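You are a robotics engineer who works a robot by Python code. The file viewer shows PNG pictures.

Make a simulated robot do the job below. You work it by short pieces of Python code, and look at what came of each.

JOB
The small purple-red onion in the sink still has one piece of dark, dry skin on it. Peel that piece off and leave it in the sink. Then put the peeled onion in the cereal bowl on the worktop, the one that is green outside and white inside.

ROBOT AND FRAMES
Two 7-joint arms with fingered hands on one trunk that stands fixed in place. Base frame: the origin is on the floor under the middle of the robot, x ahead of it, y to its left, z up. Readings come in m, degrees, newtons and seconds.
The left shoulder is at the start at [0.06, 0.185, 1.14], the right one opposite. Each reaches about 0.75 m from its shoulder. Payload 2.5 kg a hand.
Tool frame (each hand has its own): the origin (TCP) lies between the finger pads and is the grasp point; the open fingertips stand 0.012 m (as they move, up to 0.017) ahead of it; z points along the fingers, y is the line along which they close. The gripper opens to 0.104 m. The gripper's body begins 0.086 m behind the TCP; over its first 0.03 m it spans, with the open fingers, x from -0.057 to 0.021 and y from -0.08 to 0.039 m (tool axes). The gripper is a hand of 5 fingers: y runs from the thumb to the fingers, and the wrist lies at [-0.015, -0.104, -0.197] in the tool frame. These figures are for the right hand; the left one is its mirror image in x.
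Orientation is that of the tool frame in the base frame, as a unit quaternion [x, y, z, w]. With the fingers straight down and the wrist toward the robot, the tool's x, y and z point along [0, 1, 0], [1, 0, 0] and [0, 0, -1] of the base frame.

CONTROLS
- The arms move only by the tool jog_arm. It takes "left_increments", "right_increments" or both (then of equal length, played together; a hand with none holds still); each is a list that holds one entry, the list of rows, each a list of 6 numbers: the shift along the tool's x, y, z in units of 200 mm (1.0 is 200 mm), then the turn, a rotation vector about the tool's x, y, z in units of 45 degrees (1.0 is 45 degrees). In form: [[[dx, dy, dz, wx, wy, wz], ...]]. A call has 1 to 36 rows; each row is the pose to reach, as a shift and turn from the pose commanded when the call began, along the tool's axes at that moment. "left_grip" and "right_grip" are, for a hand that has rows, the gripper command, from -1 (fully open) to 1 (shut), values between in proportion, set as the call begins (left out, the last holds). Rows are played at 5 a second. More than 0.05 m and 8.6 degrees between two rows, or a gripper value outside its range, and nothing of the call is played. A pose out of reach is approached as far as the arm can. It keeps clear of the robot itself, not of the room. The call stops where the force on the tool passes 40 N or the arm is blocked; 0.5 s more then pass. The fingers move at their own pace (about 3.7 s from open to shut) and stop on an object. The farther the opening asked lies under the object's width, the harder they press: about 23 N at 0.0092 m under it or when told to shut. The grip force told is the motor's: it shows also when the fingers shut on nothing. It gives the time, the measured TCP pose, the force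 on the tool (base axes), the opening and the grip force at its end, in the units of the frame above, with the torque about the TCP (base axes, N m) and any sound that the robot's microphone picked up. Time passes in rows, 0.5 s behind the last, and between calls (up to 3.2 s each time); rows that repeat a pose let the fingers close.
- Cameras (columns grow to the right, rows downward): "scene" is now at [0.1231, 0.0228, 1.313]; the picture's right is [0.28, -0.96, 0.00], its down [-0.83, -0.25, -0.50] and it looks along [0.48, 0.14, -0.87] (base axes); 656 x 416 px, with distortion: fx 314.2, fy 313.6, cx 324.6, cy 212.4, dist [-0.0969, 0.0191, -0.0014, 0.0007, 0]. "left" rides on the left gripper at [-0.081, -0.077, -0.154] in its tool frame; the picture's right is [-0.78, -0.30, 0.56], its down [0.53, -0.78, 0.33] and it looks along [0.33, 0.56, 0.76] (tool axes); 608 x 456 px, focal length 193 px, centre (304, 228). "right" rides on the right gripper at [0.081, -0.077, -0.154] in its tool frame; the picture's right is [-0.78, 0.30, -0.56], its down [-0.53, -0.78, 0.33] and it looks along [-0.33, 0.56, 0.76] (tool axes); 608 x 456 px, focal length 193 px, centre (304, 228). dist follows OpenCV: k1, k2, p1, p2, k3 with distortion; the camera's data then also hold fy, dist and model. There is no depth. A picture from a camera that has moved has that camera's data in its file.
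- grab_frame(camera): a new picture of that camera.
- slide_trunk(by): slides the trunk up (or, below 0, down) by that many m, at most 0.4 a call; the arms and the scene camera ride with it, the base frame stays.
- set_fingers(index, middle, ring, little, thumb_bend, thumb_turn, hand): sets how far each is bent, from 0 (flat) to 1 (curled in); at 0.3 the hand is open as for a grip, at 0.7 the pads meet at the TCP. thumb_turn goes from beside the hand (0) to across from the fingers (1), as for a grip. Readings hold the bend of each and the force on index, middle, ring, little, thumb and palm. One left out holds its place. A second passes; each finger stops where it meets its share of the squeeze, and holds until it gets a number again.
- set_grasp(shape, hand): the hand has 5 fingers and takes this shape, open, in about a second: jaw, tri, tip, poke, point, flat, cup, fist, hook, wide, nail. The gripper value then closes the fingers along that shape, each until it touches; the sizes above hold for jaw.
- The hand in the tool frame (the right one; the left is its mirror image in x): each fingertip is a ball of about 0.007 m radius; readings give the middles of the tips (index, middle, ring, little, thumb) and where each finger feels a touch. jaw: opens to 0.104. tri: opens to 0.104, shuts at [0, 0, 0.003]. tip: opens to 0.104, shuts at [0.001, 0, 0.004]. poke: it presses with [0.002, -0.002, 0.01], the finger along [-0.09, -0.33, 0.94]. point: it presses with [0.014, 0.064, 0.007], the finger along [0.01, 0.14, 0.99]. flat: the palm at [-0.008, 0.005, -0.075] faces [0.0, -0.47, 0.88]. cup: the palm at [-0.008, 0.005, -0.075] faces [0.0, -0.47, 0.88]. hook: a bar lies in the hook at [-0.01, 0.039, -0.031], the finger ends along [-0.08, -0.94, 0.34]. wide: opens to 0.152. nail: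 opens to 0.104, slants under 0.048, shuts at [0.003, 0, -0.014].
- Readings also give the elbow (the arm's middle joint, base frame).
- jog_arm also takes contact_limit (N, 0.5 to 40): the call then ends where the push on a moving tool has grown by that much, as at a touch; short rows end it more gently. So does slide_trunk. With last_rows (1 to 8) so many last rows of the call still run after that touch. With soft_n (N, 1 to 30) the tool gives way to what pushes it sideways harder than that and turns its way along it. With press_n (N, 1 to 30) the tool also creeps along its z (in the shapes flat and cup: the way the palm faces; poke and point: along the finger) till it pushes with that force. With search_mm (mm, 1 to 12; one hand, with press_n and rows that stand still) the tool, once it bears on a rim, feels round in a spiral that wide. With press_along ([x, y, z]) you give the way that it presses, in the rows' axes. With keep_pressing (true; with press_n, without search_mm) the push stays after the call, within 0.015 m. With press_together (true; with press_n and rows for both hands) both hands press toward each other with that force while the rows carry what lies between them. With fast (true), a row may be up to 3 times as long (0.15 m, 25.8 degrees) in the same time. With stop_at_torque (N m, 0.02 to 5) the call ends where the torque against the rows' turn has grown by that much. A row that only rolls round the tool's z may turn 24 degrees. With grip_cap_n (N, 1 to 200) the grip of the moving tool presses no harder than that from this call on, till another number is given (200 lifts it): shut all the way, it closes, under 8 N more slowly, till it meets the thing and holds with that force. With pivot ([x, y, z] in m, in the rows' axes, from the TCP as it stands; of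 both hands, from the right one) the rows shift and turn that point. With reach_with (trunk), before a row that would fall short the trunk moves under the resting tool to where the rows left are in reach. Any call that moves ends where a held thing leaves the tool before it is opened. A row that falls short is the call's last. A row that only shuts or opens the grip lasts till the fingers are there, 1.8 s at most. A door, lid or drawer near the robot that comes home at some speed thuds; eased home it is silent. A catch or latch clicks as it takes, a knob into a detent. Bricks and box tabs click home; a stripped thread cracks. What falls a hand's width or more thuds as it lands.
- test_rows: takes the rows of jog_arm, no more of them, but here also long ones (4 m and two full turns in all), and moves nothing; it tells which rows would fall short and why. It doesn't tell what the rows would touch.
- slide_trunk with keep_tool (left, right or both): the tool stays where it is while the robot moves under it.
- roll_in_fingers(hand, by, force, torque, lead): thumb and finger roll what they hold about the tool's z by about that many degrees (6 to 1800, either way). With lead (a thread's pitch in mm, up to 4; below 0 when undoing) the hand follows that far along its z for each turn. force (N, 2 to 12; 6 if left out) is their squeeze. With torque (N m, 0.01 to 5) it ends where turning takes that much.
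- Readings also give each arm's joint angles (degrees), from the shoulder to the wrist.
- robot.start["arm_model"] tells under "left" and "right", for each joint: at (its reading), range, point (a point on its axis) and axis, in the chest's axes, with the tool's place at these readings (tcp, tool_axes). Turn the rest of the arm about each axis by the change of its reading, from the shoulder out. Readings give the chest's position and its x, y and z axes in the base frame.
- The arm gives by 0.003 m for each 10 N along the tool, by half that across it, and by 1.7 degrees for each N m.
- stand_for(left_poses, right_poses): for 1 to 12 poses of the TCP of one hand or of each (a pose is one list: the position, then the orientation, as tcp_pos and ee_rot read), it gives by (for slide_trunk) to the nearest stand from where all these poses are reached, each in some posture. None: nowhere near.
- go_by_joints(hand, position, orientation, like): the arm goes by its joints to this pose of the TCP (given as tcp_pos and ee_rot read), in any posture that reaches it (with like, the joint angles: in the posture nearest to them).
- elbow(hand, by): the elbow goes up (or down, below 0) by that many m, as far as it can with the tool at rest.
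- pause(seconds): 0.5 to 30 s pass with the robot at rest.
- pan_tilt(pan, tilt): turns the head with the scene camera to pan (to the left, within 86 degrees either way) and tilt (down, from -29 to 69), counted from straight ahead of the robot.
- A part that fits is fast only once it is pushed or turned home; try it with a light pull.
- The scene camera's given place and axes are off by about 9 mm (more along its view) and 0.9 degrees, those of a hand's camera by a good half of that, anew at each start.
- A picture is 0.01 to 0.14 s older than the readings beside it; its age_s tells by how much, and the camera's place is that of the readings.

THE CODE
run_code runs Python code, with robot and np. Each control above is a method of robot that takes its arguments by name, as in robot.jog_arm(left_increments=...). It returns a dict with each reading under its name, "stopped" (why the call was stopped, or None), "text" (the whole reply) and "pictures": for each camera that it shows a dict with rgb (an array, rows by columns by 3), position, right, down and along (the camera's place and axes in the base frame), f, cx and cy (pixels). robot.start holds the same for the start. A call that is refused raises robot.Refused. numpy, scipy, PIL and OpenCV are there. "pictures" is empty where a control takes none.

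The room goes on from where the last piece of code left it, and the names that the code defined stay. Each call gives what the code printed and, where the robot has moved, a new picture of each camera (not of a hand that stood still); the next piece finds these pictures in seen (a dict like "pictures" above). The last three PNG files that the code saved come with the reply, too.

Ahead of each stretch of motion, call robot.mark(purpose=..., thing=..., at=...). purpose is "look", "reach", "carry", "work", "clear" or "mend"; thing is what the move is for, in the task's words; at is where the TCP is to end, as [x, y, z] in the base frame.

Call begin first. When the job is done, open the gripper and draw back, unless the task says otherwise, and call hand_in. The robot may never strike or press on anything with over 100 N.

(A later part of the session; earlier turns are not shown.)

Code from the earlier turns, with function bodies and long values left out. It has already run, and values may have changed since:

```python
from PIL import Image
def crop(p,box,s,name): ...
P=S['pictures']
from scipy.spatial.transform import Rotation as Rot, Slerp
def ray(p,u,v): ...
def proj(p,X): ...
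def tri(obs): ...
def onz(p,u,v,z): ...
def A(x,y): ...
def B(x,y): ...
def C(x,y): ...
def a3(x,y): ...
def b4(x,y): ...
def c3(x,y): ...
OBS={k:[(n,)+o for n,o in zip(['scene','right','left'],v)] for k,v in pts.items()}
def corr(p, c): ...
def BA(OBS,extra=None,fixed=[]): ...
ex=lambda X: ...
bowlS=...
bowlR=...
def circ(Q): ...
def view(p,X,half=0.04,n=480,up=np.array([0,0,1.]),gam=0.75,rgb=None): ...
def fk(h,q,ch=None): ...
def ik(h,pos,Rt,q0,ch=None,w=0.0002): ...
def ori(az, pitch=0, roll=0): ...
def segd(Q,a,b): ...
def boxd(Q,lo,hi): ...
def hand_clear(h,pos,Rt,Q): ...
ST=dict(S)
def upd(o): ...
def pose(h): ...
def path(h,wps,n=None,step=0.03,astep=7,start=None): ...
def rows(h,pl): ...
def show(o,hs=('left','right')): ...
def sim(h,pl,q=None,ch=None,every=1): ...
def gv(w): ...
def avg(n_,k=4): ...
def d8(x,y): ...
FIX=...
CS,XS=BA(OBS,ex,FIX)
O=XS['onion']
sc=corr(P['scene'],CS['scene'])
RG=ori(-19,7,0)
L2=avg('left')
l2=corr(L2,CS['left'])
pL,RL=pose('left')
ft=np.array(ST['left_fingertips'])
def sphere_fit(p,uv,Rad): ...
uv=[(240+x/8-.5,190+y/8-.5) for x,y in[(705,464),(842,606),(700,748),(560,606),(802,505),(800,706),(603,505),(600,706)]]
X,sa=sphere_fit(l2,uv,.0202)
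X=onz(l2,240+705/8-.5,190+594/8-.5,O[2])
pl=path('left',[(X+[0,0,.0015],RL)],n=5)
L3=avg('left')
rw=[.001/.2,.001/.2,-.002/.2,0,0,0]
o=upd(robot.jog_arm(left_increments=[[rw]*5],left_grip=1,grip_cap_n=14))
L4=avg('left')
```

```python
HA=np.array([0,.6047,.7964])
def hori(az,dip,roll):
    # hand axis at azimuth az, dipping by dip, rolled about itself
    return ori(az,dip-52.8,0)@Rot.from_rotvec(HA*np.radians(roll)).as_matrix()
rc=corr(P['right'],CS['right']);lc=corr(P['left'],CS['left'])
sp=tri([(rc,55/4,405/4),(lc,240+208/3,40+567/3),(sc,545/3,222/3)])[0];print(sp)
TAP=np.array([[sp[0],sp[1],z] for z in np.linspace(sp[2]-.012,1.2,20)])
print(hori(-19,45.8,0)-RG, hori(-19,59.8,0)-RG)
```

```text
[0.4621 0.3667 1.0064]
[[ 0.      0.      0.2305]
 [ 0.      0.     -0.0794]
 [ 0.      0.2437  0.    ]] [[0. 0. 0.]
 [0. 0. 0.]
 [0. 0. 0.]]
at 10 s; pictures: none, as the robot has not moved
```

```python
pL,RL=pose('left')
RP=hori(-10,27,-150);print(RP)
PP=np.array([.425,.275,.925])
wps=[(pL+[0,0,.05],RL),(np.array([.412,.28,.86]),hori(-16,48,-35)),(np.array([.415,.275,.91]),hori(-12,34,-95)),(PP,RP)]
pl=path('left',wps,astep=7.5,step=.025);print(len(pl))
qP=sim('left',pl,every=2)
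print(robot.test_rows(left_increments=rows('left',pl))['text'])
def frame(z,yh):
    z=np.array(z,float);z/=np.linalg.norm(z);y=np.array(yh,float);y=y-z*(y@z);y/=np.linalg.norm(y);return np.c_[np.cross(y,z),y,z]
RR=frame(-RP[:,0]+[.3,0,-.2],[1,0,.3]);print(RR)
sim('right',[(PP-RR[:,2]*.10,RR),(PP-RR[:,2]*.02,RR)])
```

```text
[[-0.3739  0.2916  0.8804]
 [-0.8134  0.353  -0.4623]
 [-0.4456 -0.889   0.1052]]
28
0 [0.4186 0.2865 0.7483] [ 26.  66. -49. 100.  58. -45.  12.] 0.0 rim {'cam': 0.021} tap {} [0.1256 0.4247 1.0336]
2 [0.4186 0.2865 0.786 ] [ 28.  70. -47. 105.  61. -50.  14.] 0.0 rim {} tap {} [0.123  0.4323 1.051 ]
4 [0.4172 0.2854 0.8165] [ 26.  76. -44. 109.  64. -46.  25.] 0.0 rim {} tap {} [0.1081 0.4425 1.0739]
6 [0.4139 0.2825 0.8409] [ 22.  83. -42. 114.  64. -39.  41.] 0.0 rim {} tap {'body': 0.042} [0.0922 0.4503 1.1007]
8 [0.412  0.2801 0.8593] [ 20.  89. -43. 118.  59. -31.  62.] 0.0 rim {} tap {'body': 0.035} [0.0803 0.4539 1.1269]
10 [0.4122 0.2786 0.8736] [ 19.  94. -45. 120.  56. -23.  79.] 0.0 rim {} tap {'body': 0.032} [0.0726 0.4546 1.1464]
12 [0.4126 0.2772 0.8861] [ 23.  97. -52. 121.  47. -17. 101.] 0.0 rim {} tap {'body': 0.034, 'fing': 0.037} [0.0654 0.4542 1.1587]
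14 [0.4133 0.276  0.8966] [ 33.  98. -65. 123.  30. -15. 129.] 0.0 rim {} tap {'body': 0.046, 'fing': 0.039} [0.0564 0.4541 1.1609]
16 [0.4142 0.2752 0.9049] [ 46.  99. -79. 126.  11. -16. 159.] 0.0 rim {} tap {} [0.0477 0.4541 1.1568]
18 [0.4152 0.275  0.911 ] [  81.  100. -114.  128.    8.  -19.  170.] 0.0 rim {} tap {} [0.0318 0.4534 1.1358]
20 [0.4168 0.275  0.9161] [ 110.  105. -140.  128.   15.  -20.  170.] 0.0 rim {} tap {} [0.0131 0.4488 1.1061]
22 [0.4191 0.275  0.9205] [ 117.  109. -145.  129.   25.  -20.  170.] 0.005 rim {} tap {} [-0.0006  0.4433  1.0898]
24 [0.4219 0.275  0.9236] [ 120.  112. -145.  130.   36.  -20.  170.] 0.013 rim {} tap {} [-0.0122  0.4381  1.0795]
26 [0.4245 0.275  0.9249] [ 121.  115. -145.  130.   45.  -20.  170.] 0.02 rim {'body': 0.029} tap {} [-0.0214  0.4329  1.0702]
27 [0.425 0.275 0.925] [ 122.  116. -145.  130.   47.  -20.  170.] 0.022 rim {'body': 0.026, 'fing': 0.038} tap {} [-0.0233  0.4318  1.0683]
every row is in reach
left fingertips at the last pose, as now bent (base frame): [[0.439, 0.289, 0.911], [0.432, 0.275, 0.902], [0.362, 0.281, 0.914], [0.353, 0.274, 0.909], [0.421, 0.266, 0.948]]
[[-0.287   0.729   0.6214]
 [-0.0511 -0.6594  0.75  ]
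 [ 0.9566  0.1835  0.2265]]
0 [0.3629 0.2    0.9024] [  93.  -21. -129.  110. -162.  107.   42.] 0.064 rim {'fing': 0.004, 'thumb': 0.016} tap {} [ 0.307  -0.0744  1.1404]
1 [0.4126 0.26   0.9205] [  96.  -21. -124.   98. -162.   91.   34.] 0.067 rim {'body': 0.0, 'fing': 0.0, 'thumb': 0.014, 'wrist': 0.011} tap {} [ 0.3061 -0.0735  1.1546]
at 10 s; pictures: scene
```

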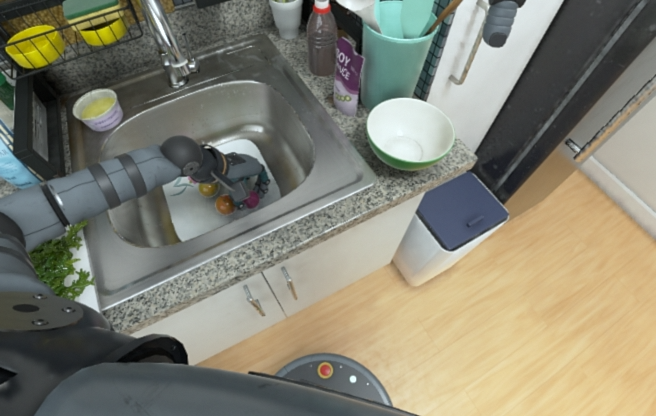

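```python
RP=hori(-30,35,140);print(RP)
PP=np.array([.425,.265,.91])
wps=[(pL+[0,0,.07],RL),(np.array([.414,.275,.87]),hori(-22,54,25)),(np.array([.418,.268,.905]),hori(-26,44,80)),(PP,RP)]
plL=path('left',wps,astep=7.5,step=.03);print(len(plL))
qP=sim('left',plL,every=2)
print(robot.test_rows(left_increments=rows('left',plL))['text'])
RR=frame(-RP[:,0],[1,0,0]);print(RR)
sim('right',[(PP-RR[:,2]*.10,RR),(PP-RR[:,2]*.02,RR)])
plR=path('right',[(PP-RR[:,2]*.10,RR)],n=len(plL))
sim('right',plR,every=3)
print(robot.test_rows(left_increments=rows('left',plL),right_increments=rows('right',plR))['text'])
```

```text
[[-0.0637 -0.1299  0.9895]
 [-0.8477 -0.5162 -0.1224]
 [ 0.5267 -0.8466 -0.0772]]
27
0 [0.4186 0.2865 0.7503] [ 26.  66. -49. 100.  58. -45.  12.] 0.0 rim {'cam': 0.023} tap {} [0.1254 0.4252 1.0346]
2 [0.4186 0.2865 0.7968] [ 29.  71. -46. 106.  62. -51.  14.] 0.0 rim {} tap {} [0.1224 0.4341 1.0557]
4 [0.4174 0.2839 0.8352] [ 32.  75. -45. 112.  65. -53.   8.] 0.0 rim {} tap {} [0.1169 0.4408 1.0743]
6 [0.4144 0.2768 0.8632] [ 33.  78. -44. 118.  66. -53.  -2.] 0.0 rim {} tap {} [0.1102 0.4455 1.0891]
8 [0.4141 0.2735 0.8777] [ 34.  80. -44. 122.  64. -51. -11.] 0.0 rim {} tap {} [0.1045 0.4482 1.0985]
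10 [0.4148 0.2715 0.8885] [ 33.  83. -44. 126.  62. -48. -20.] 0.0 rim {} tap {} [0.0986 0.4503 1.1071]
12 [0.4158 0.27   0.8969] [ 33.  85. -45. 129.  60. -44. -30.] 0.0 rim {'fing': 0.04} tap {} [0.0916 0.4522 1.1165]
14 [0.4171 0.2688 0.9026] [ 32.  88. -46. 131.  58. -39. -41.] 0.0 rim {'fing': 0.034} tap {} [0.0842 0.4536 1.1266]
16 [0.4182 0.2678 0.9054] [ 30.  91. -48. 132.  55. -33. -51.] 0.0 rim {'fing': 0.027} tap {} [0.0776 0.4544 1.136 ]
18 [0.4195 0.2669 0.9071] [ 28.  93. -50. 133.  47. -28. -58.] 0.0 rim {'fing': 0.019} tap {} [0.0729 0.4546 1.1427]
20 [0.4209 0.2661 0.9084] [ 26.  94. -53. 133.  38. -23. -64.] 0.0 rim {'body': 0.038, 'fing': 0.01} tap {} [0.0691 0.4546 1.1488]
22 [0.4224 0.2655 0.9094] [ 25.  96. -55. 133.  28. -18. -69.] 0.0 rim {'body': 0.029, 'fing': 0.001} tap {} [0.0663 0.4545 1.1533]
24 [0.4241 0.2651 0.9099] [ 25.  96. -58. 131.  18. -12. -74.] 0.0 rim {'body': 0.02, 'fing': 0.001} tap {} [0.0643 0.4544 1.1555]
26 [0.425 0.265 0.91 ] [ 25.  96. -60. 129.  12.  -9. -76.] 0.0 rim {'body': 0.019, 'fing': 0.0} tap {} [0.0635 0.4544 1.1556]
every row is in reach
left fingertips at the last pose, as now bent (base frame): [[0.427, 0.263, 0.887], [0.426, 0.247, 0.896], [0.366, 0.256, 0.934], [0.36, 0.248, 0.941], [0.432, 0.279, 0.931]]
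[[-0.      0.998   0.0637]
 [ 0.5277 -0.0541  0.8477]
 [ 0.8494  0.0336 -0.5267]]
0 [0.4186 0.1802 0.9627] [  62.   16.  -79.  112. -162.   57.  -57.] 0.004 rim {} tap {} [ 0.2962 -0.2428  1.0195]
1 [0.4237 0.248  0.9205] [ 104.  -14. -127.   94. -162.   47.    7.] 0.006 rim {'fing': 0.035} tap {} [ 0.3132 -0.1042  1.1909]
0 [ 0.3824 -0.0125  1.2079] [ 133.   22.  -80.   97.  -83.  100. -103.] 0.0 rim {} tap {} [ 0.2465 -0.2682  1.3177]
3 [0.3863 0.0083 1.1814] [129.  23. -81. 103. -85.  94. -95.] 0.0 rim {} tap {} [ 0.2569 -0.2741  1.3031]
6 [0.3907 0.0318 1.1516] [124.  24. -82. 109. -91.  87. -87.] 0.0 rim {} tap {} [ 0.2687 -0.2788  1.2849]
9 [0.3951 0.0552 1.1217] [119.  25. -83. 114. -98.  80. -78.] 0.0 rim {} tap {} [ 0.2807 -0.2808  1.2645]
12 [0.3995 0.0787 1.0919] [ 113.   25.  -86.  118. -108.   74.  -69.] 0.0 rim {} tap {} [ 0.2931 -0.2797  1.2406]
15 [0.4039 0.1021 1.0621] [ 106.   24.  -89.  121. -120.   69.  -60.] 0.0 rim {} tap {} [ 0.3055 -0.2752  1.2113]
18 [0.4083 0.1255 1.0323] [  98.   22.  -91.  121. -135.   65.  -51.] 0.0 rim {} tap {} [ 0.3158 -0.268   1.1748]
21 [0.4128 0.149  1.0024] [  89.   20.  -94.  119. -150.   61.  -44.] 0.0 rim {} tap {} [ 0.3208 -0.2589  1.1318]
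24 [0.4172 0.1724 0.9726] [  72.   18.  -88.  114. -162.   58.  -47.] 0.002 rim {} tap {} [ 0.3113 -0.2488  1.0599]
26 [0.4186 0.1802 0.9627] [  62.   16.  -79.  112. -162.   57.  -57.] 0.004 rim {} tap {} [ 0.2962 -0.2429  1.0195]
right hand would fall short: row 26, 27 (row 26: joint 5 at its end (1 is at the shoulder); short by 0.009 m and 2.0 degrees; another posture of the arm reaches the last pose; with reach_with the robot looks for a place from which the rows are in reach)
left fingertips at the last pose, as now bent (base frame): [[0.427, 0.263, 0.887], [0.426, 0.247, 0.896], [0.366, 0.256, 0.934], [0.36, 0.248, 0.941], [0.432, 0.279, 0.931]]
right fingertips at the last pose, as now bent (base frame): [[0.476, 0.182, 0.969], [0.477, 0.174, 0.954], [0.477, 0.161, 0.942], [0.474, 0.137, 0.939], [0.359, 0.184, 0.96]]
at 10 s; pictures: scene
```

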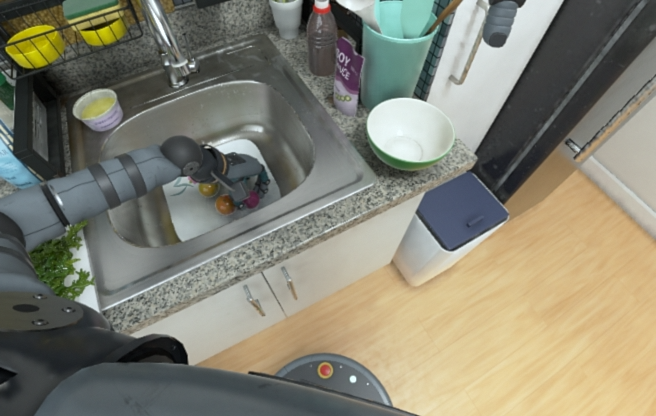

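```python
RP=hori(-30,42,140);print(RP)
PP=np.array([.432,.272,.93])
wps=[(pL+[0,0,.07],RL),(np.array([.414,.275,.875]),hori(-22,55,25)),(np.array([.42,.27,.915]),hori(-26,48,80)),(PP,RP)]
plL=path('left',wps,astep=7.5,step=.03);print(len(plL))
qP=sim('left',plL,every=3)
print('cam z',[round(float((p+R_@[-.081,-.077,-.154])[2]),3) for p,R_ in plL])
RR=frame([0.05,.76,-.65],[1,0,0]);print(RR)
PR=PP+RP[:,0]*.02-RR[:,2]*.085
plR=path('right',[(PR,RR)],n=len(plL))
sim('right',plR,every=5)
print(robot.test_rows(left_increments=rows('left',plL),right_increments=rows('right',plR))['text'])
def hand_pts(h,p,R_):
    Q=[[x,y,z] for x in(-.058,-.017,.024) for y,z in((-.08,-.129),(.0,-.129),(.04,-.086),(.06,-.04),(.066,0),(-.066,0),(-.07,-.06))]+[[.081,-.077,-.154],[.1,-.09,-.17],[-.015,-.104,-.197]]
    Q=np.array(Q)*([-1,1,1] if h=='left' else 1);return p+Q@R_.T
print([round(float(min(hand_clear('left',*a,hand_pts('right',*b)).values())),3) for a,b in zip(plL,plR)])
print(hand_pts('right',PR,RR).min(0),hand_pts('right',PR,RR).max(0))
for z in (.92,.925,.93):
    print(z,circ(np.array([onz(sc,x/3-.5,y/3-.5,z) for x,y in bowlS])),circ(np.array([onz(rc,x/4-.5,y/4-.5,z) for x,y in bowlR])))
```

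```text
[[-0.0105 -0.2202  0.9754]
 [-0.8784 -0.4641 -0.1142]
 [ 0.4778 -0.858  -0.1885]]
27
0 [0.4186 0.2865 0.7501] [ 26.  66. -49. 100.  58. -45.  12.] 0.0 rim {'cam': 0.023} tap {} [0.1254 0.4251 1.0345]
3 [0.4185 0.2863 0.8175] [ 31.  72. -45. 109.  64. -53.  12.] 0.0 rim {} tap {} [0.1207 0.4374 1.065 ]
6 [0.4144 0.2766 0.8674] [ 34.  78. -44. 118.  67. -55.  -2.] 0.0 rim {} tap {} [0.1126 0.4448 1.0882]
9 [0.4146 0.2729 0.8897] [ 36.  80. -43. 123.  66. -53. -17.] 0.0 rim {} tap {} [0.1064 0.448  1.0998]
12 [0.4167 0.2709 0.9041] [ 36.  83. -44. 127.  65. -50. -34.] 0.0 rim {} tap {} [0.0988 0.4506 1.1105]
15 [0.4195 0.27   0.9136] [ 35.  87. -45. 130.  65. -45. -52.] 0.0 rim {'fing': 0.038} tap {} [0.0886 0.453  1.1233]
18 [0.4225 0.27   0.9207] [ 33.  91. -47. 132.  62. -38. -69.] 0.0 rim {'fing': 0.033} tap {} [0.0783 0.4543 1.1366]
21 [0.4261 0.2704 0.9265] [ 31.  94. -49. 132.  61. -31. -88.] 0.0 rim {'fing': 0.028} tap {} [0.0691 0.4546 1.1501]
24 [0.4305 0.2714 0.9297] [  27.   97.  -50.  131.   63.  -23. -112.] 0.0 rim {'fing': 0.025} tap {} [0.0634 0.454  1.1615]
26 [0.432 0.272 0.93 ] [  26.   98.  -49.  130.   65.  -20. -122.] 0.0 rim {'fing': 0.028} tap {} [0.0626 0.4538 1.1644]
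cam z [0.912, 0.932, 0.958, 0.977, 0.991, 1.001, 1.008, 1.01, 1.01, 1.009, 1.007, 1.004, 1.001, 0.998, 0.995, 0.992, 0.99, 0.987, 0.985, 0.983, 0.982, 0.982, 0.982, 0.983, 0.985, 0.986, 0.986]
[[ 0.      0.9988  0.0499]
 [ 0.65   -0.0379  0.759 ]
 [ 0.76    0.0325 -0.6492]]
0 [ 0.3825 -0.0124  1.2083] [ 133.   22.  -80.   97.  -83.  100. -103.] 0.0 rim {} tap {} [ 0.2465 -0.2676  1.3181]
5 [0.391  0.0259 1.1679] [127.  22. -81. 104. -88.  91. -92.] 0.0 rim {} tap {} [ 0.2644 -0.2692  1.2964]
10 [0.4002 0.0669 1.1246] [120.  21. -84. 110. -98.  80. -79.] 0.0 rim {} tap {} [ 0.284  -0.2659  1.2691]
15 [0.4093 0.1079 1.0813] [ 111.   19.  -88.  114. -112.   71.  -66.] 0.0 rim {} tap {} [ 0.3038 -0.2562  1.2345]
20 [0.4184 0.1489 1.038 ] [ 101.   16.  -92.  114. -130.   64.  -54.] 0.0 rim {} tap {} [ 0.321  -0.2403  1.1879]
25 [0.4269 0.1872 0.9976] [  89.   12.  -95.  110. -149.   59.  -44.] 0.0 rim {} tap {} [ 0.3285 -0.2215  1.1325]
26 [0.4275 0.1899 0.9947] [  88.   12.  -95.  109. -151.   58.  -43.] 0.0 rim {} tap {} [ 0.3286 -0.2201  1.1282]
every row is in reach
left fingertips at the last pose, as now bent (base frame): [[0.432, 0.271, 0.907], [0.431, 0.255, 0.915], [0.376, 0.261, 0.959], [0.37, 0.253, 0.966], [0.441, 0.284, 0.951]]
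right fingertips at the last pose, as now bent (base frame): [[0.485, 0.193, 1.0], [0.486, 0.183, 0.987], [0.486, 0.168, 0.976], [0.483, 0.144, 0.977], [0.368, 0.193, 0.992]]
[0.338, 0.314, 0.282, 0.257, 0.235, 0.217, 0.203, 0.195, 0.19, 0.179, 0.166, 0.151, 0.137, 0.128, 0.111, 0.094, 0.08, 0.069, 0.062, 0.057, 0.055, 0.054, 0.052, 0.048, 0.043, 0.04, 0.039]
[0.3138 0.0346 0.9485] [0.4935 0.208  1.1782]
0.92 (array([0.5378, 0.0025]), np.float64(0.07549356798103878)) (array([0.5335, 0.0006]), np.float64(0.0757055176858205))
0.925 (array([0.5324, 0.0027]), np.float64(0.07452939190313859)) (array([0.5309, 0.0013]), np.float64(0.07485275663398282))
0.93 (array([0.527, 0.003]), np.float64(0.07356521582523448)) (array([0.5284, 0.002 ]), np.float64(0.0739999955821459))
at 10 s; pictures: scene
```

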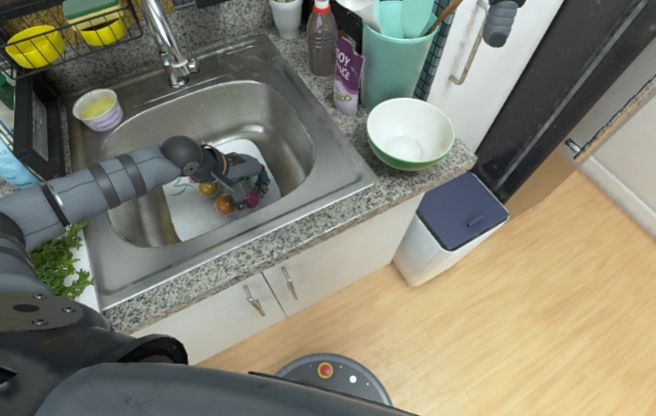

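```python
robot.mark(purpose='carry',thing='the onion, held over the sink with its skin toward the right hand',at=PP.tolist())
o=upd(robot.set_grasp(shape='tip',hand='right'))
o=upd(robot.jog_arm(left_increments=rows('left',plL),right_increments=rows('right',plR),right_grip=gv(.05)));show(o)
R5=avg('right');S5=avg('scene');L5=avg('left')
pL,RL=pose('left')
Image.fromarray(np.hstack([view(corr(p,CS[n_]),pL,half=.045,n=640,gam=.8)['rgb'] for n_,p in(('scene',S5),('right',R5),('left',L5))])).save('a.png')
```

```text
stopped None t 17.6
  left tcp_pos [0.4337, 0.2736, 0.93]
  left ee_rot [0.643, -0.427, 0.567, -0.288]
  left contact_force [-0.2, 0.1, 0.3]
  left torque [-0.02, 0.02, 0.03]
  left grip_width 0.0303
  left grasp_force 12.2
  left bend [0.59, 0.58, 1.0, 1.0, 0.58, 1.0]
  left finger forces [5.9, 6.2, 0.0, 0.0, 11.2, 0.0]
  left fingertips [[-0.008, 0.0211, 0.004], [0.0085, 0.0219, 0.0034], [0.0242, -0.0039, -0.0662], [0.0376, -0.0069, -0.0707], [0.0004, -0.0249, 0.0034]]
  left joint angles [24.4, 98.4, -47.9, 130.2, 64.6, -20.1, -120.1]
  left elbow [0.0628, 0.4534, 1.1648]
  right tcp_pos [0.4275, 0.1886, 0.9943]
  right ee_rot [0.65, 0.634, 0.312, -0.28]
  right contact_force [-0.4, 0.7, -0.2]
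  right torque [-0.01, 0.03, -0.01]
  right grip_width 0.0502
  right grasp_force 0.0
  right bend [0.51, 0.93, 0.95, 0.96, 0.5, 1.0]
  right finger forces [0.1, 0.0, 0.0, 0.0, 0.1, 0.1]
  right fingertips [[-0.0007, 0.0311, 0.0048], [-0.0086, -0.0042, -0.0472], [-0.025, -0.0072, -0.0552], [-0.0356, -0.0088, -0.062], [0.0003, -0.033, 0.0033]]
  right joint angles [88.5, 12.2, -95.1, 110.8, -151.2, 58.9, -42.5]
  right elbow [0.3279, -0.2209, 1.1307]
left_touch [[-0.0059, 0.0166, 0.0027], [0.0066, 0.0176, 0.0031], None, None, [0.0011, -0.0207, 0.0034]]
left joints allow a turn about the tool's z of [150.0, 0.0]
right joints allow a turn about the tool's z of [280.0, -20.0]
at 18 s; pictures: scene, right, left, a.png
```

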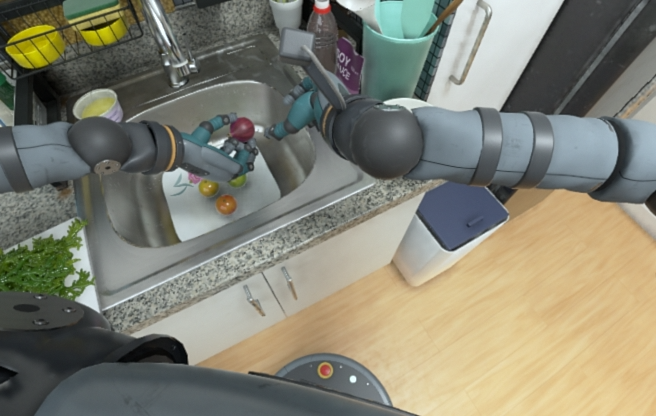

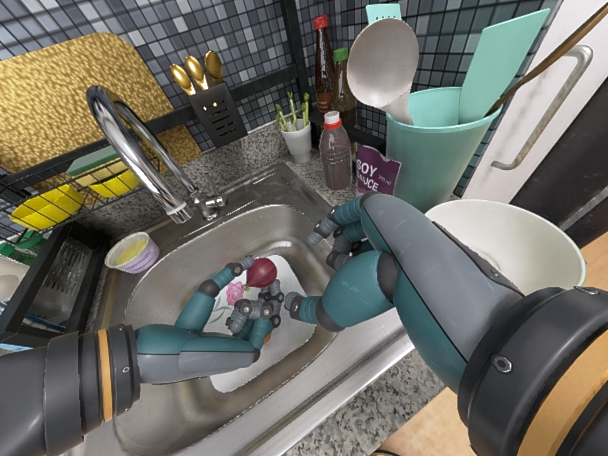

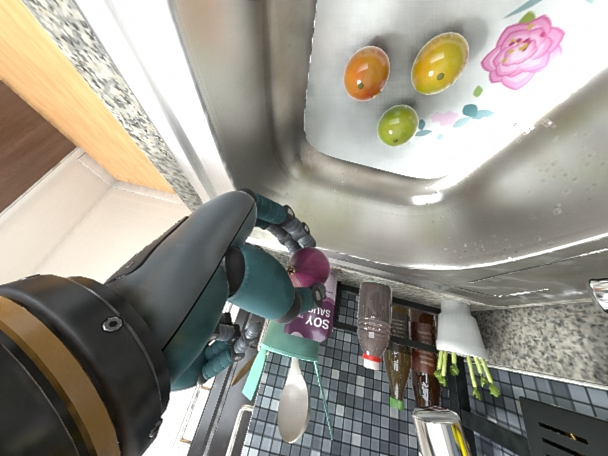

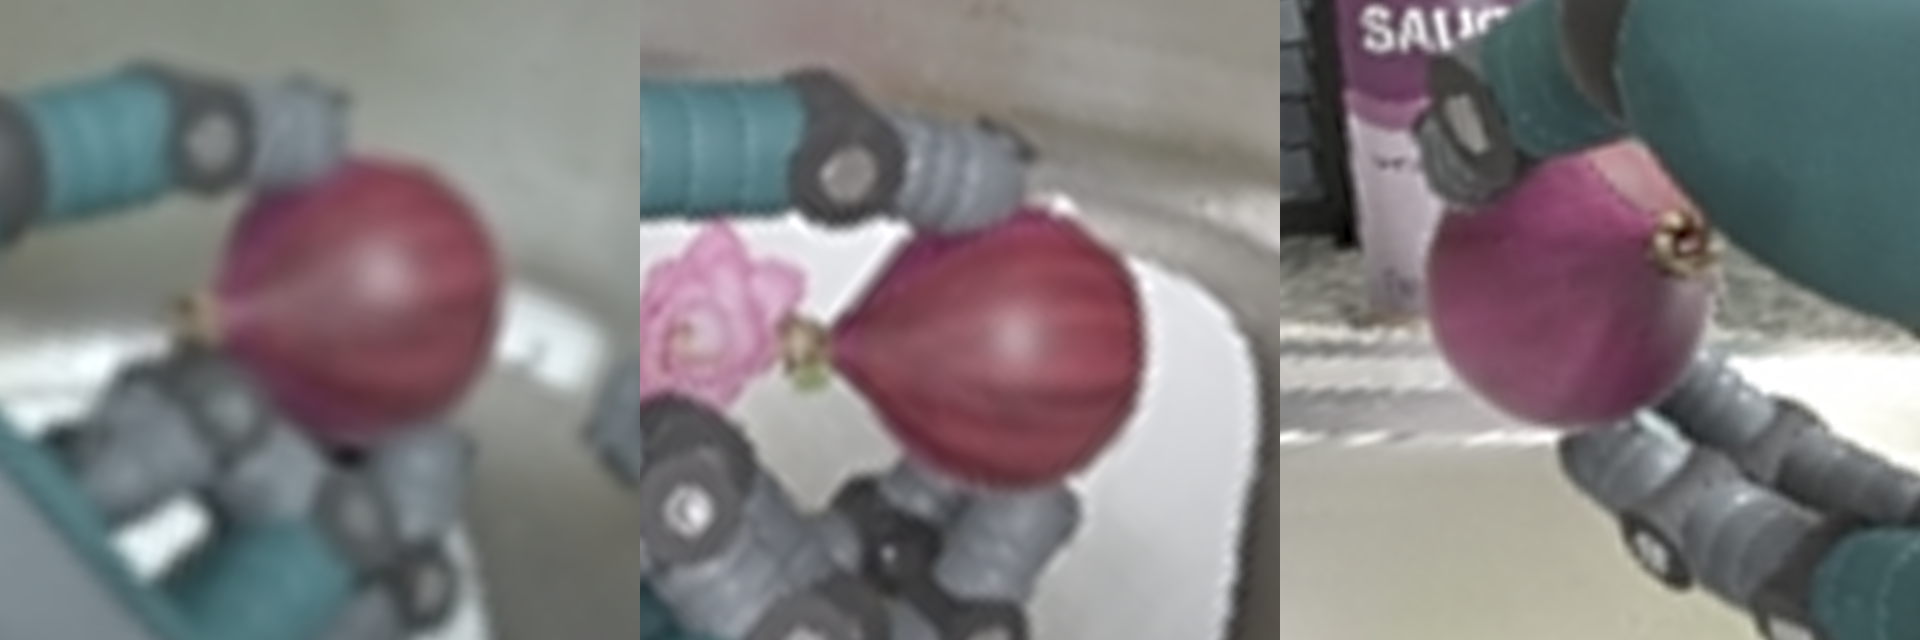

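```python
R5=avg('right',8);S5=avg('scene',8)
r5=corr(R5,CS['right']);s5=corr(S5,CS['scene']);l5=corr(L5,CS['left'])
vr=view(r5,pL,half=.04,n=1000,gam=.8);vs=view(s5,pL,half=.04,n=1000,gam=.8)
Image.fromarray(vr['rgb']).save('a.png');Image.fromarray(vs['rgb']).save('b.png')
Image.fromarray(R5['rgb'][248:300,232:288]).resize((56*18,52*18),Image.NEAREST).save('c.png')
print(RL.T@(r5['position']-pL),RL.T@(s5['position']-pL))
for f in ST['left_fingertips']: print(proj(vr,pL+RL@f),proj(vs,pL+RL@f))
```

```text
[ 0.2343 -0.0994 -0.1133] [ 0.4052 -0.1383 -0.3512]
[512.9902 694.2257] [525.9802 722.1906]
[600.5472 774.6886] [663.607 744.81 ]
[-227.9498  763.0426] [ 72.3979 771.2886]
[-244.8561  813.9665] [136.9696 765.5723]
[522.1602 193.4877] [460.8204 190.3425]
at 18 s; pictures: a.png, b.png, c.png
```

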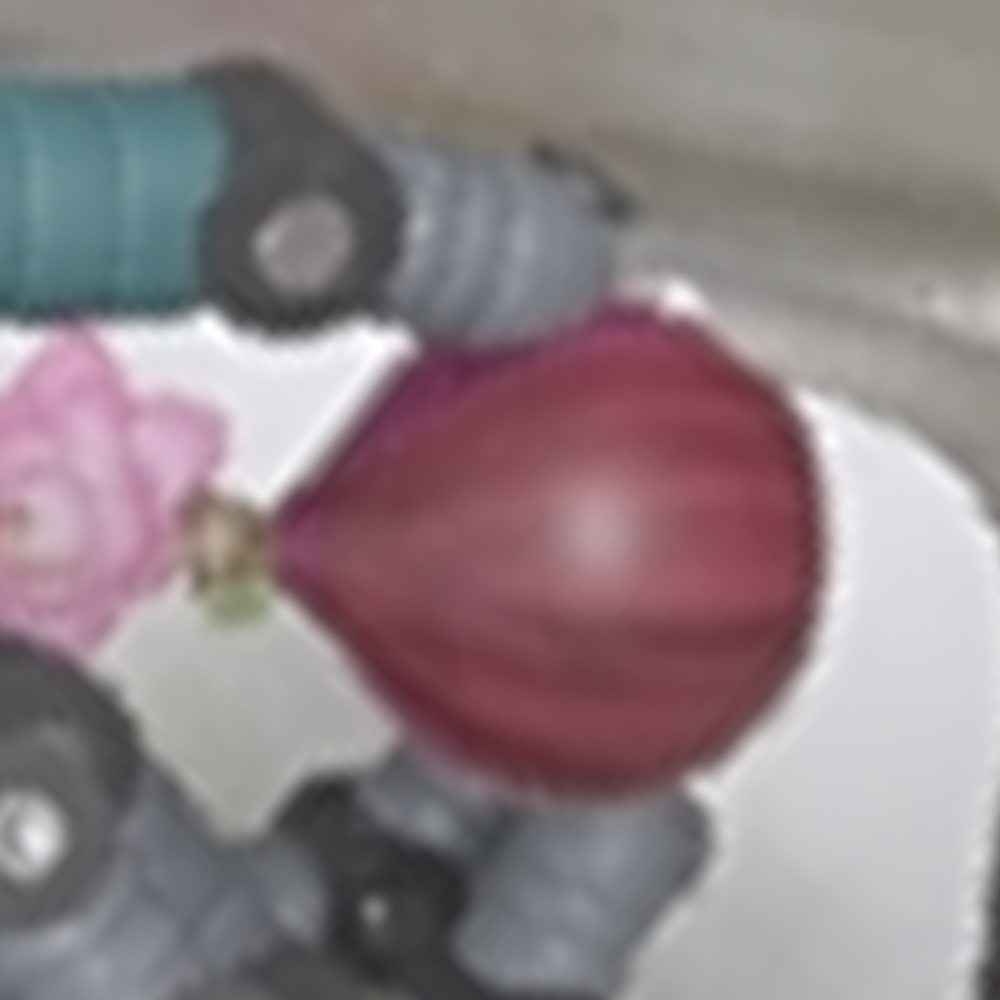

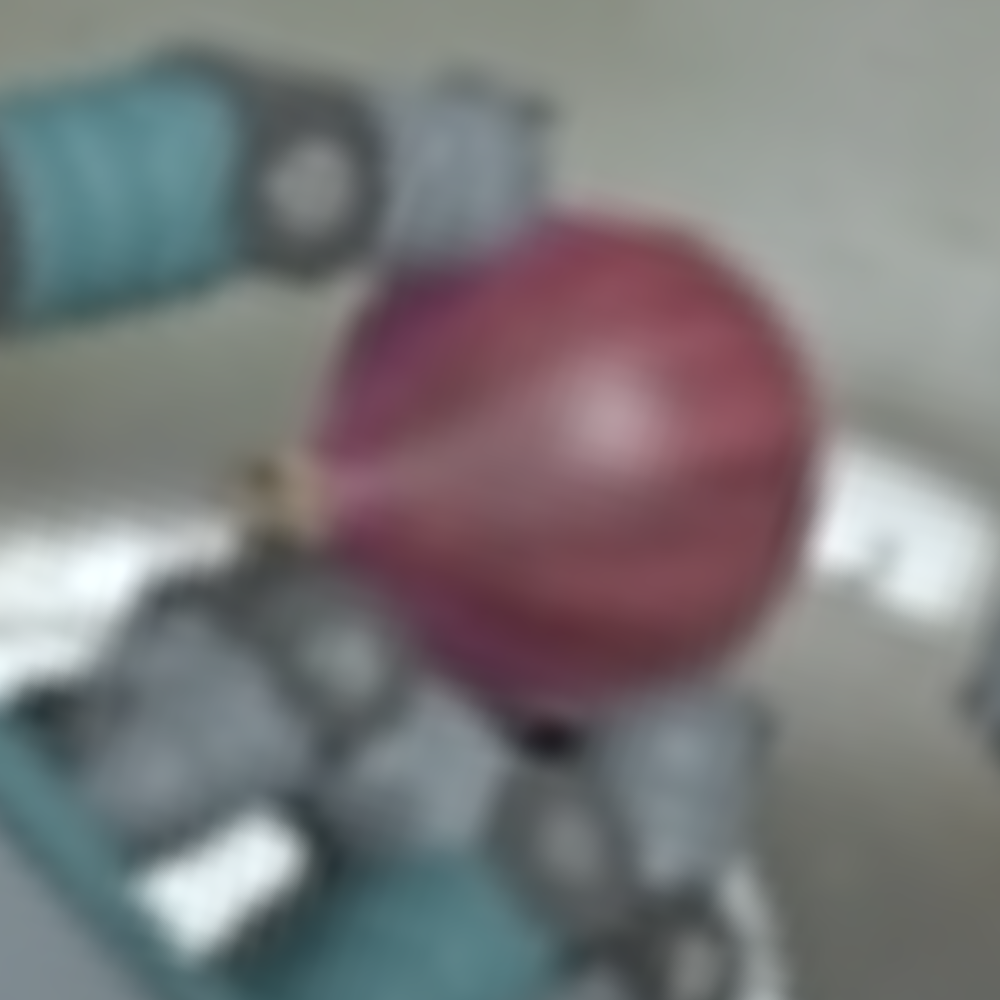

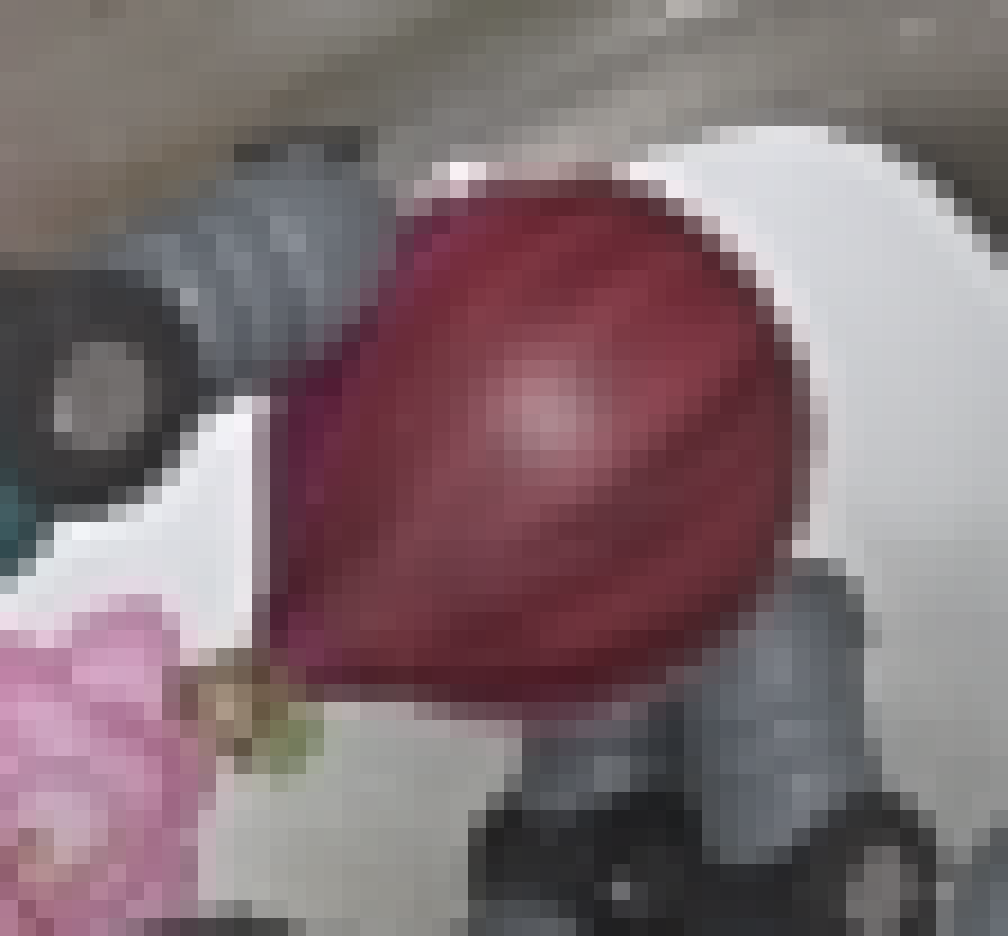

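```python
crop(R5,(220,205,350,335),8,'a.png');crop(S5,(200,75,320,185),8,'b.png');crop(L5,(320,10,580,170),5,'c.png')
pR,RR=pose('right');fr=np.array(ST['right_fingertips']);fl=np.array(ST['left_fingertips'])
for i in(0,4):print('R',i,(proj(r5,pR+RR@fr[i])+.5-[220,205])*8,(proj(s5,pR+RR@fr[i])+.5-[200,75])*8)
for i in(1,4):print('L',i,(proj(r5,pL+RL@fl[i])+.5-[220,205])*8,(proj(s5,pL+RL@fl[i])+.5-[200,75])*8)
for k in('green','yellow','orange','leaf','teal'):print(k,(proj(l5,XS[k])+.5-[320,10])*5)
for k in('btop','redcap','gcap','soy2','sinkBR'):print(k,proj(r5,XS[k]))
```

```text
R 0 [723.5661 256.4328] [700.3128 221.6431]
R 4 [557.9309 720.2808] [557.8298 460.1867]
L 1 [414.3791 615.1815] [408.7125 533.5206]
L 4 [210.4166 432.9716] [265.7283 346.4942]
green [366.3798 597.6986]
yellow [566.0234 295.5331]
orange [206.9357 348.6425]
leaf [775.9973 418.532 ]
teal [734.6792 515.2785]
btop [328.479  112.0732]
redcap [317.999   20.8364]
gcap [337.9919  52.0935]
soy2 [397.0894 158.5851]
sinkBR [280.2365 160.3609]
at 18 s; pictures: a.png, b.png, c.png
```

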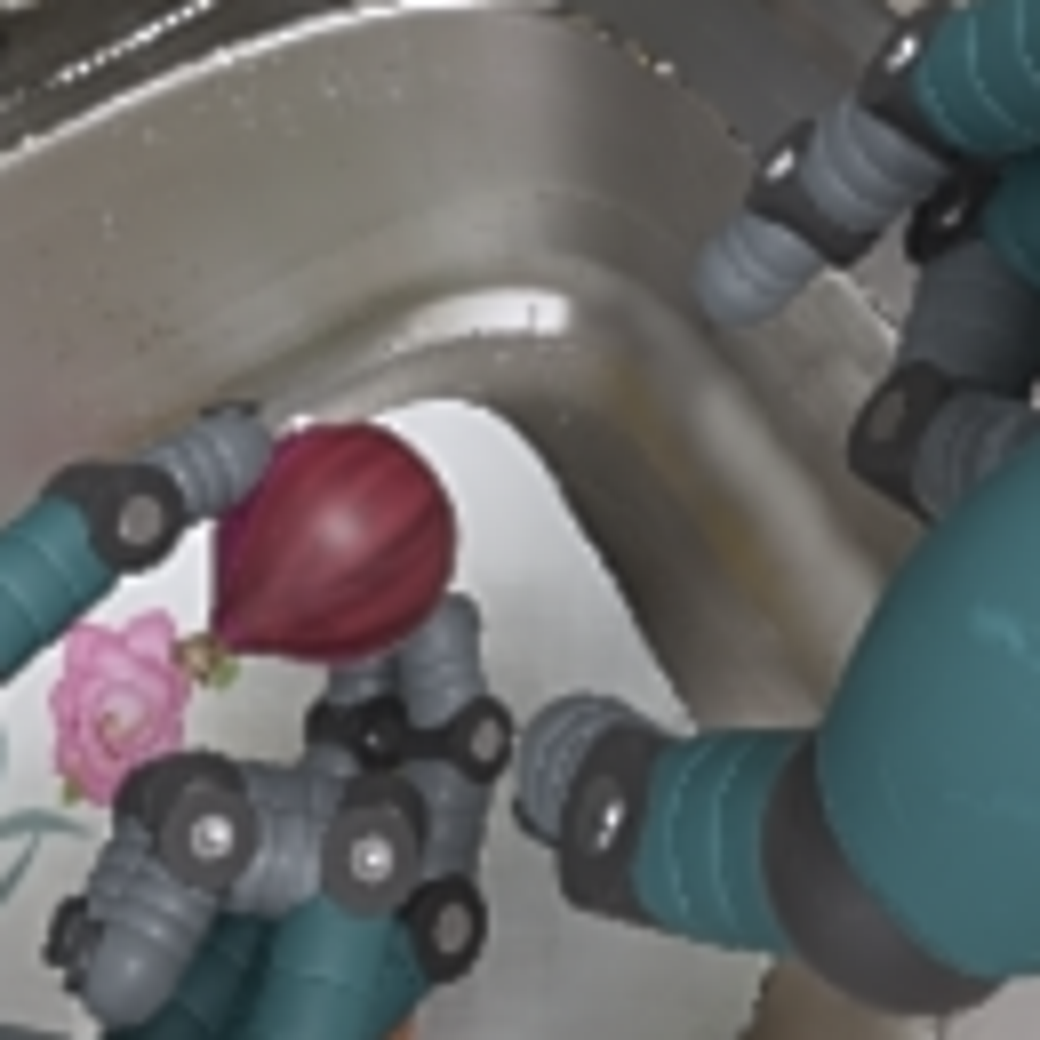

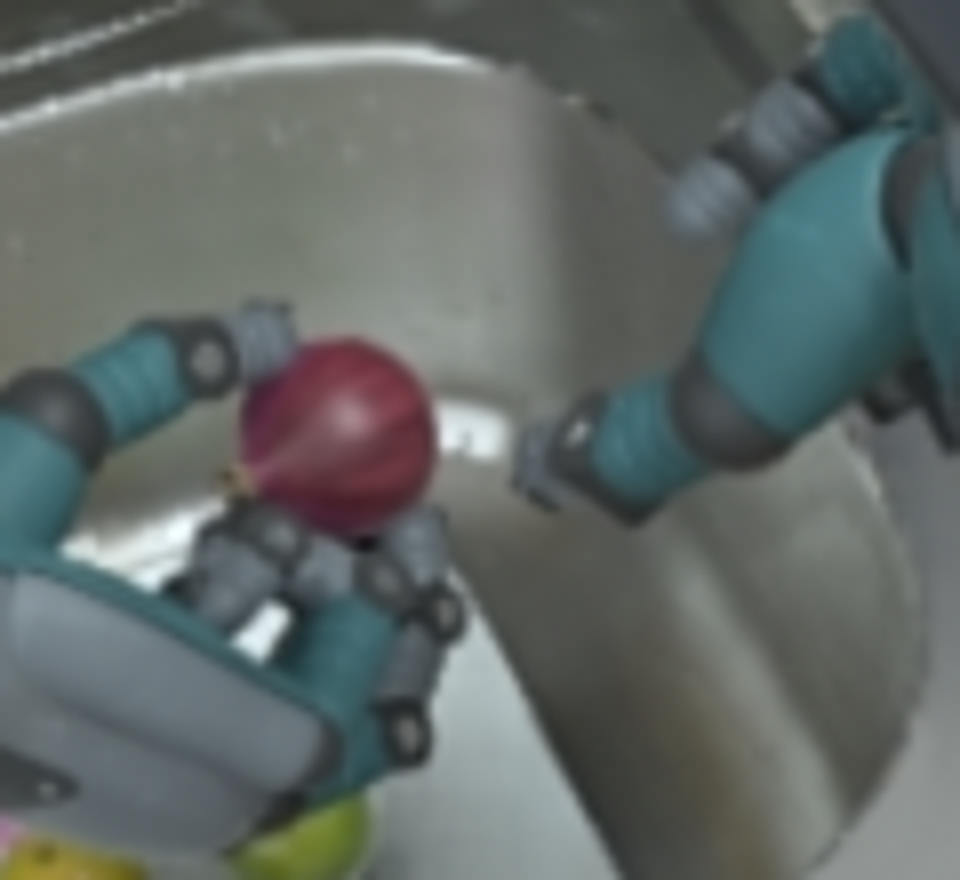

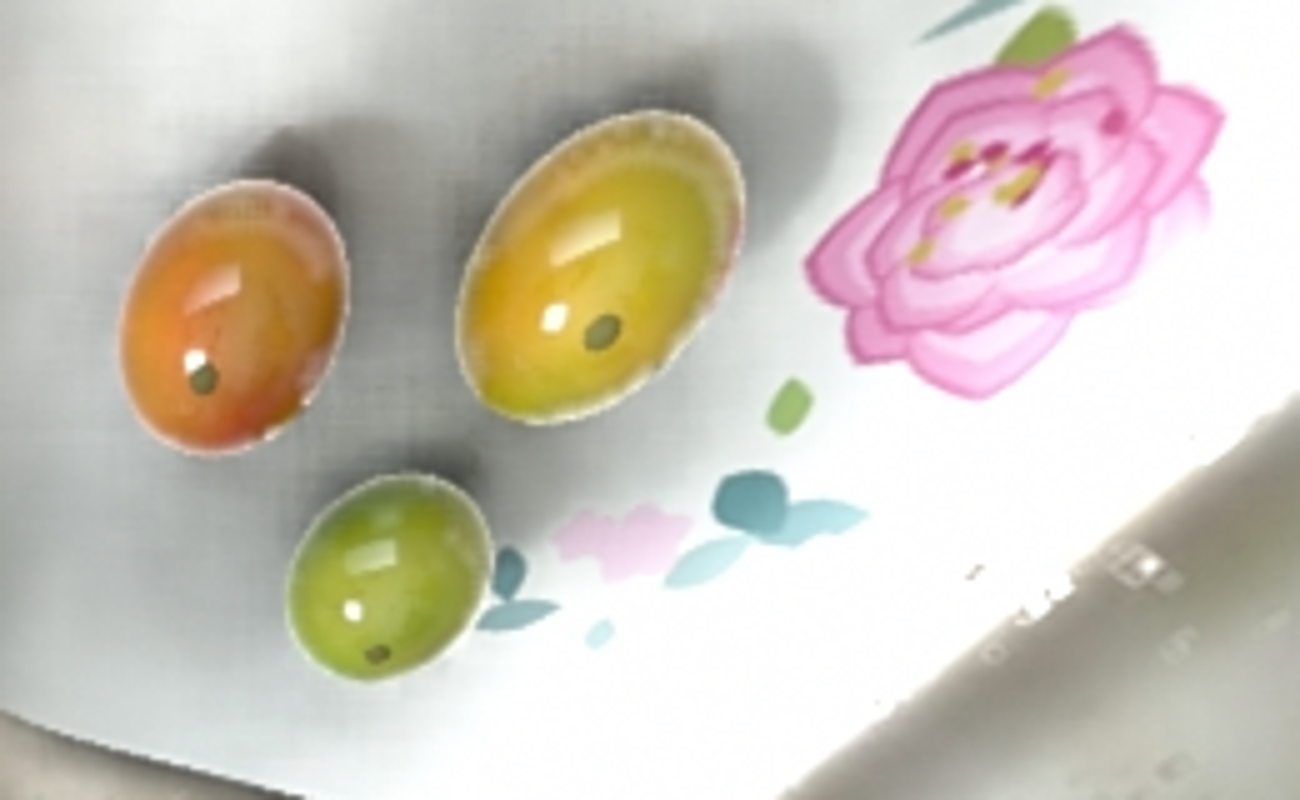

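```python
def e8(x,y):return ('right',R5,220+x/8-.5,205+y/8-.5)
def f8(x,y):return ('scene',S5,200+x/8-.5,75+y/8-.5)
def g5(x,y):return ('left',L5,320+x/5-.5,10+y/5-.5)
OBS['leaf'].append(g5(790,406));OBS['teal'].append(g5(750,503))
OBS['btop'].append(('right',R5,331.5,115));OBS['redcap'].append(('right',R5,321,22));OBS['gcap'].append(('right',R5,341,54));OBS['soy2'].append(('right',R5,401,162))
FIX+=[e8(741,277)+(pR+RR@fr[0],.7),e8(580,752)+(pR+RR@fr[4],.8),f8(697,207)+(pR+RR@fr[0],1),e8(436,634)+(pL+RL@fl[1],1.3),e8(228,458)+(pL+RL@fl[4],1.3),f8(414,537)+(pL+RL@fl[1],1),f8(264,340)+(pL+RL@fl[4],1)]
OBS.update({'on5':[e8(336,541),f8(338,436),('left',L5,309,266.5)],'tuft5':[e8(198,657),f8(236,481),('left',L5,291.3,269)],'ldip':[e8(210,835),f8(280,537)],'lpip':[e8(371,858),f8(383,575)]})
CS,XS=BA(OBS,ex,FIX)
for n_,p,u,v,X,sg in FIX: print(n_,proj(corr(p,CS[n_]),X)-[u,v])
for k in('on5','tuft5','ldip','lpip'):print(k,RL.T@(XS[k]-pL))
```

```text
onion [0.4229 0.289  0.7362] [[0.0, -0.0], [-0.0, -0.1], [-0.1, -0.1], [0.1, 0.0]]
green [0.4617 0.3438 0.7396] [[-0.0, -0.0], [0.0, 0.1], [-0.1, -0.2], [0.0, 0.1]]
yellow [0.421  0.3946 0.7361] [[0.0, 0.0], [-0.0, 0.1], [-0.1, -0.1]]
orange [0.3911 0.3348 0.7373] [[0.2, -0.1], [0.4, -0.1], [-0.1, -0.2], [-0.0, 0.7]]
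tip [0.4241 0.289  0.7654] [[0.0, -0.2], [0.0, -0.1], [-0.2, -0.1], [0.3, 0.1]]
rose [0.4553 0.4509 0.7188] [[0.1, 0.2], [-0.1, -0.1], [0.1, -0.2]]
leaf [0.4798 0.4232 0.7142] [[0.3, 0.0], [-0.2, 0.1], [0.2, -0.1], [0.1, 0.1]]
teal [0.4979 0.4148 0.7162] [[0.2, 0.3], [-0.3, -0.1], [0.1, -0.4], [0.1, 0.0]]
sinkFR [0.4527 0.0379 0.8565] [[0.4, -0.4], [0.1, 0.3], [-0.1, 0.7]]
sinkBR [0.8355 0.4126 0.8557] [[-0.8, -0.3], [0.2, 1.0], [-0.5, -0.3]]
sinkFL [0.111  0.3724 0.8568] [[-0.1, 0.1], [0.0, -0.1]]
ctrFR [ 0.5623 -0.1318  0.8583] [[-0.1, 0.5], [-0.1, -1.0], [0.1, -0.2]]
btop [0.7314 0.2218 1.0077] [[0.0, 0.9], [-0.8, 0.0], [-0.1, -0.2]]
redcap [0.9217 0.2681 1.1179] [[0.2, -0.2], [0.4, 0.1], [-0.1, 0.0]]
gcap [0.8737 0.2226 1.0678] [[0.2, 0.0], [0.1, 0.2], [-0.1, -0.1]]
sp1 [0.7235 0.1612 1.1319] [[0.2, -0.5], [0.7, 0.3]]
sp2 [0.7736 0.1232 1.1218] [[-0.0, 0.1], [-0.1, -0.1]]
soy2 [0.5951 0.1065 0.9918] [[0.0, 0.3], [0.1, 0.4], [0.0, -0.2], [-0.4, -0.4]]
estop [0.1641 0.0452 0.2436] [[0.3, 0.1], [-0.4, -0.1], [-0.0, -0.1]]
wb [ 0.1639 -0.0421  0.235 ] [[-0.1, 0.0], [0.1, -0.0], [0.0, -0.0]]
rust [0.6339 0.1747 0.8569] [[-0.0, -0.1], [-0.1, 0.2], [-0.1, -0.2]]
rust2 [0.2679 0.5791 0.8562] [[0.2, -0.2], [0.0, 0.4]]
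on5 [0.4408 0.2714 0.9299] [[-0.2, -0.5], [-0.1, -0.1], [-0.3, -0.3]]
tuft5 [0.4131 0.2776 0.9429] [[-0.2, -0.6], [-0.1, -0.2], [-0.3, -0.4]]
ldip [0.3841 0.2475 0.9659] [[0.1, 0.0], [-0.1, -0.0]]
lpip [0.388  0.2302 0.9564] [[-0.2, -0.0], [0.2, 0.1]]
scene [-0.0042  0.0032  0.0047] [-0.0492 -0.6034 -0.2097]
right [-0.0026 -0.0022  0.0097] [-0.829   0.0376 -0.377 ]
left [-0.0019  0.0021  0.0063] [ 0.1345 -0.154   0.2794]
left [0.4489 0.3728]
left [0.3519 1.1302]
scene [-0.3929 -0.0101]
scene [-0.8134  0.0063]
right [1.1286 0.5545]
right [0.5974 1.8918]
scene [0.3494 0.9048]
right [-0.9182  0.5808]
right [-0.8793 -0.4562]
scene [-1.1695 -0.732 ]
scene [-0.5969  0.2725]
on5 [ 0.0018 -0.0004  0.0072]
tuft5 [ 0.0029 -0.0083 -0.023 ]
ldip [ 0.0406 -0.0074 -0.0523]
lpip [ 0.0511  0.008  -0.0446]
at 18 s; pictures: none, as the robot has not moved
```

```python
r5=corr(R5,CS['right']);s5=corr(S5,CS['scene'])
def unit(v):v=np.array(v,float);return v/np.linalg.norm(v)
OL=np.array([.001,-.001,.0035]);AXL=unit([-.036,.253,.967])
OC=(pL+RL@OL+XS['on5'])/2;ax=RL@AXL;nn=unit(RL[:,0]-ax*(ax@RL[:,0]));bb=np.cross(ax,nn)
print(OC,ax,nn,bb)
for tl,sw in((12,-8),(12,-15),(8,-15)):
    n2=np.cos(np.radians(sw))*nn+np.sin(np.radians(sw))*bb
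    RK=frame(-(np.cos(np.radians(tl))*n2+np.sin(np.radians(tl))*ax),ax)
    PK=OC-RK[:,2]*.02
    pl=path('right',[(PK-RK[:,2]*.03,RK),(PK,RK)])
    sim('right',pl,every=20);print(robot.test_rows(right_increments=rows('right',pl))['text'])
    th=[PK+RK@np.array(v) for v in([0,-.0225,.003],[0,-.03,-.02],[0,-.035,-.05])]
    print([np.round(RL.T@(t-pL),3) for t in th])
```

```text
[0.439  0.2721 0.9303] [ 0.8865 -0.1973 -0.4185] [ 0.0245 -0.8832  0.4683] [-0.462  -0.4255 -0.7782]
0 [0.4345 0.1892 0.9923] [  88.   12.  -95.  107. -147.   55.  -44.] 0.0 rim {} tap {} [ 0.3293 -0.2226  1.1298]
7 [0.4445 0.2553 0.9397] [  81.   -1.  -91.   76. -111.   42.  -62.] 0.0 rim {'fing': 0.027} tap {} [ 0.3275 -0.1597  1.0953]
every row is in reach
right fingertips at the last pose, as now bent (base frame): [[0.47, 0.259, 0.922], [0.449, 0.212, 0.959], [0.441, 0.196, 0.953], [0.437, 0.184, 0.95], [0.415, 0.259, 0.957]]
[array([ 0.023, -0.008, -0.011]), array([ 0.047, -0.012, -0.012]), array([ 0.077, -0.015, -0.008])]
0 [0.4353 0.1893 0.9937] [  89.   12.  -94.  107. -145.   55.  -45.] 0.0 rim {} tap {} [ 0.3295 -0.2213  1.1331]
7 [0.4455 0.2567 0.9413] [  83.   -5.  -89.   69. -103.   49.  -72.] 0.0 rim {'fing': 0.032} tap {} [ 0.3265 -0.1399  1.1056]
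every row is in reach
right fingertips at the last pose, as now bent (base frame): [[0.47, 0.259, 0.923], [0.453, 0.216, 0.965], [0.446, 0.199, 0.961], [0.441, 0.187, 0.959], [0.416, 0.261, 0.959]]
[array([ 0.023, -0.011, -0.01 ]), array([ 0.046, -0.017, -0.011]), array([ 0.075, -0.024, -0.006])]
0 [0.4363 0.1898 0.9934] [  89.   12.  -94.  106. -144.   56.  -45.] 0.0 rim {} tap {} [ 0.3298 -0.2199  1.1337]
6 [0.4443 0.2568 0.9421] [  84.   -5.  -90.   72. -109.   51.  -64.] 0.0 rim {'fing': 0.035} tap {} [ 0.3268 -0.1384  1.11  ]
every row is in reach
right fingertips at the last pose, as now bent (base frame): [[0.47, 0.258, 0.925], [0.449, 0.216, 0.967], [0.441, 0.2, 0.963], [0.436, 0.188, 0.962], [0.414, 0.263, 0.958]]
[array([ 0.021, -0.011, -0.012]), array([ 0.045, -0.017, -0.014]), array([ 0.074, -0.025, -0.011])]
at 18 s; pictures: scene
```

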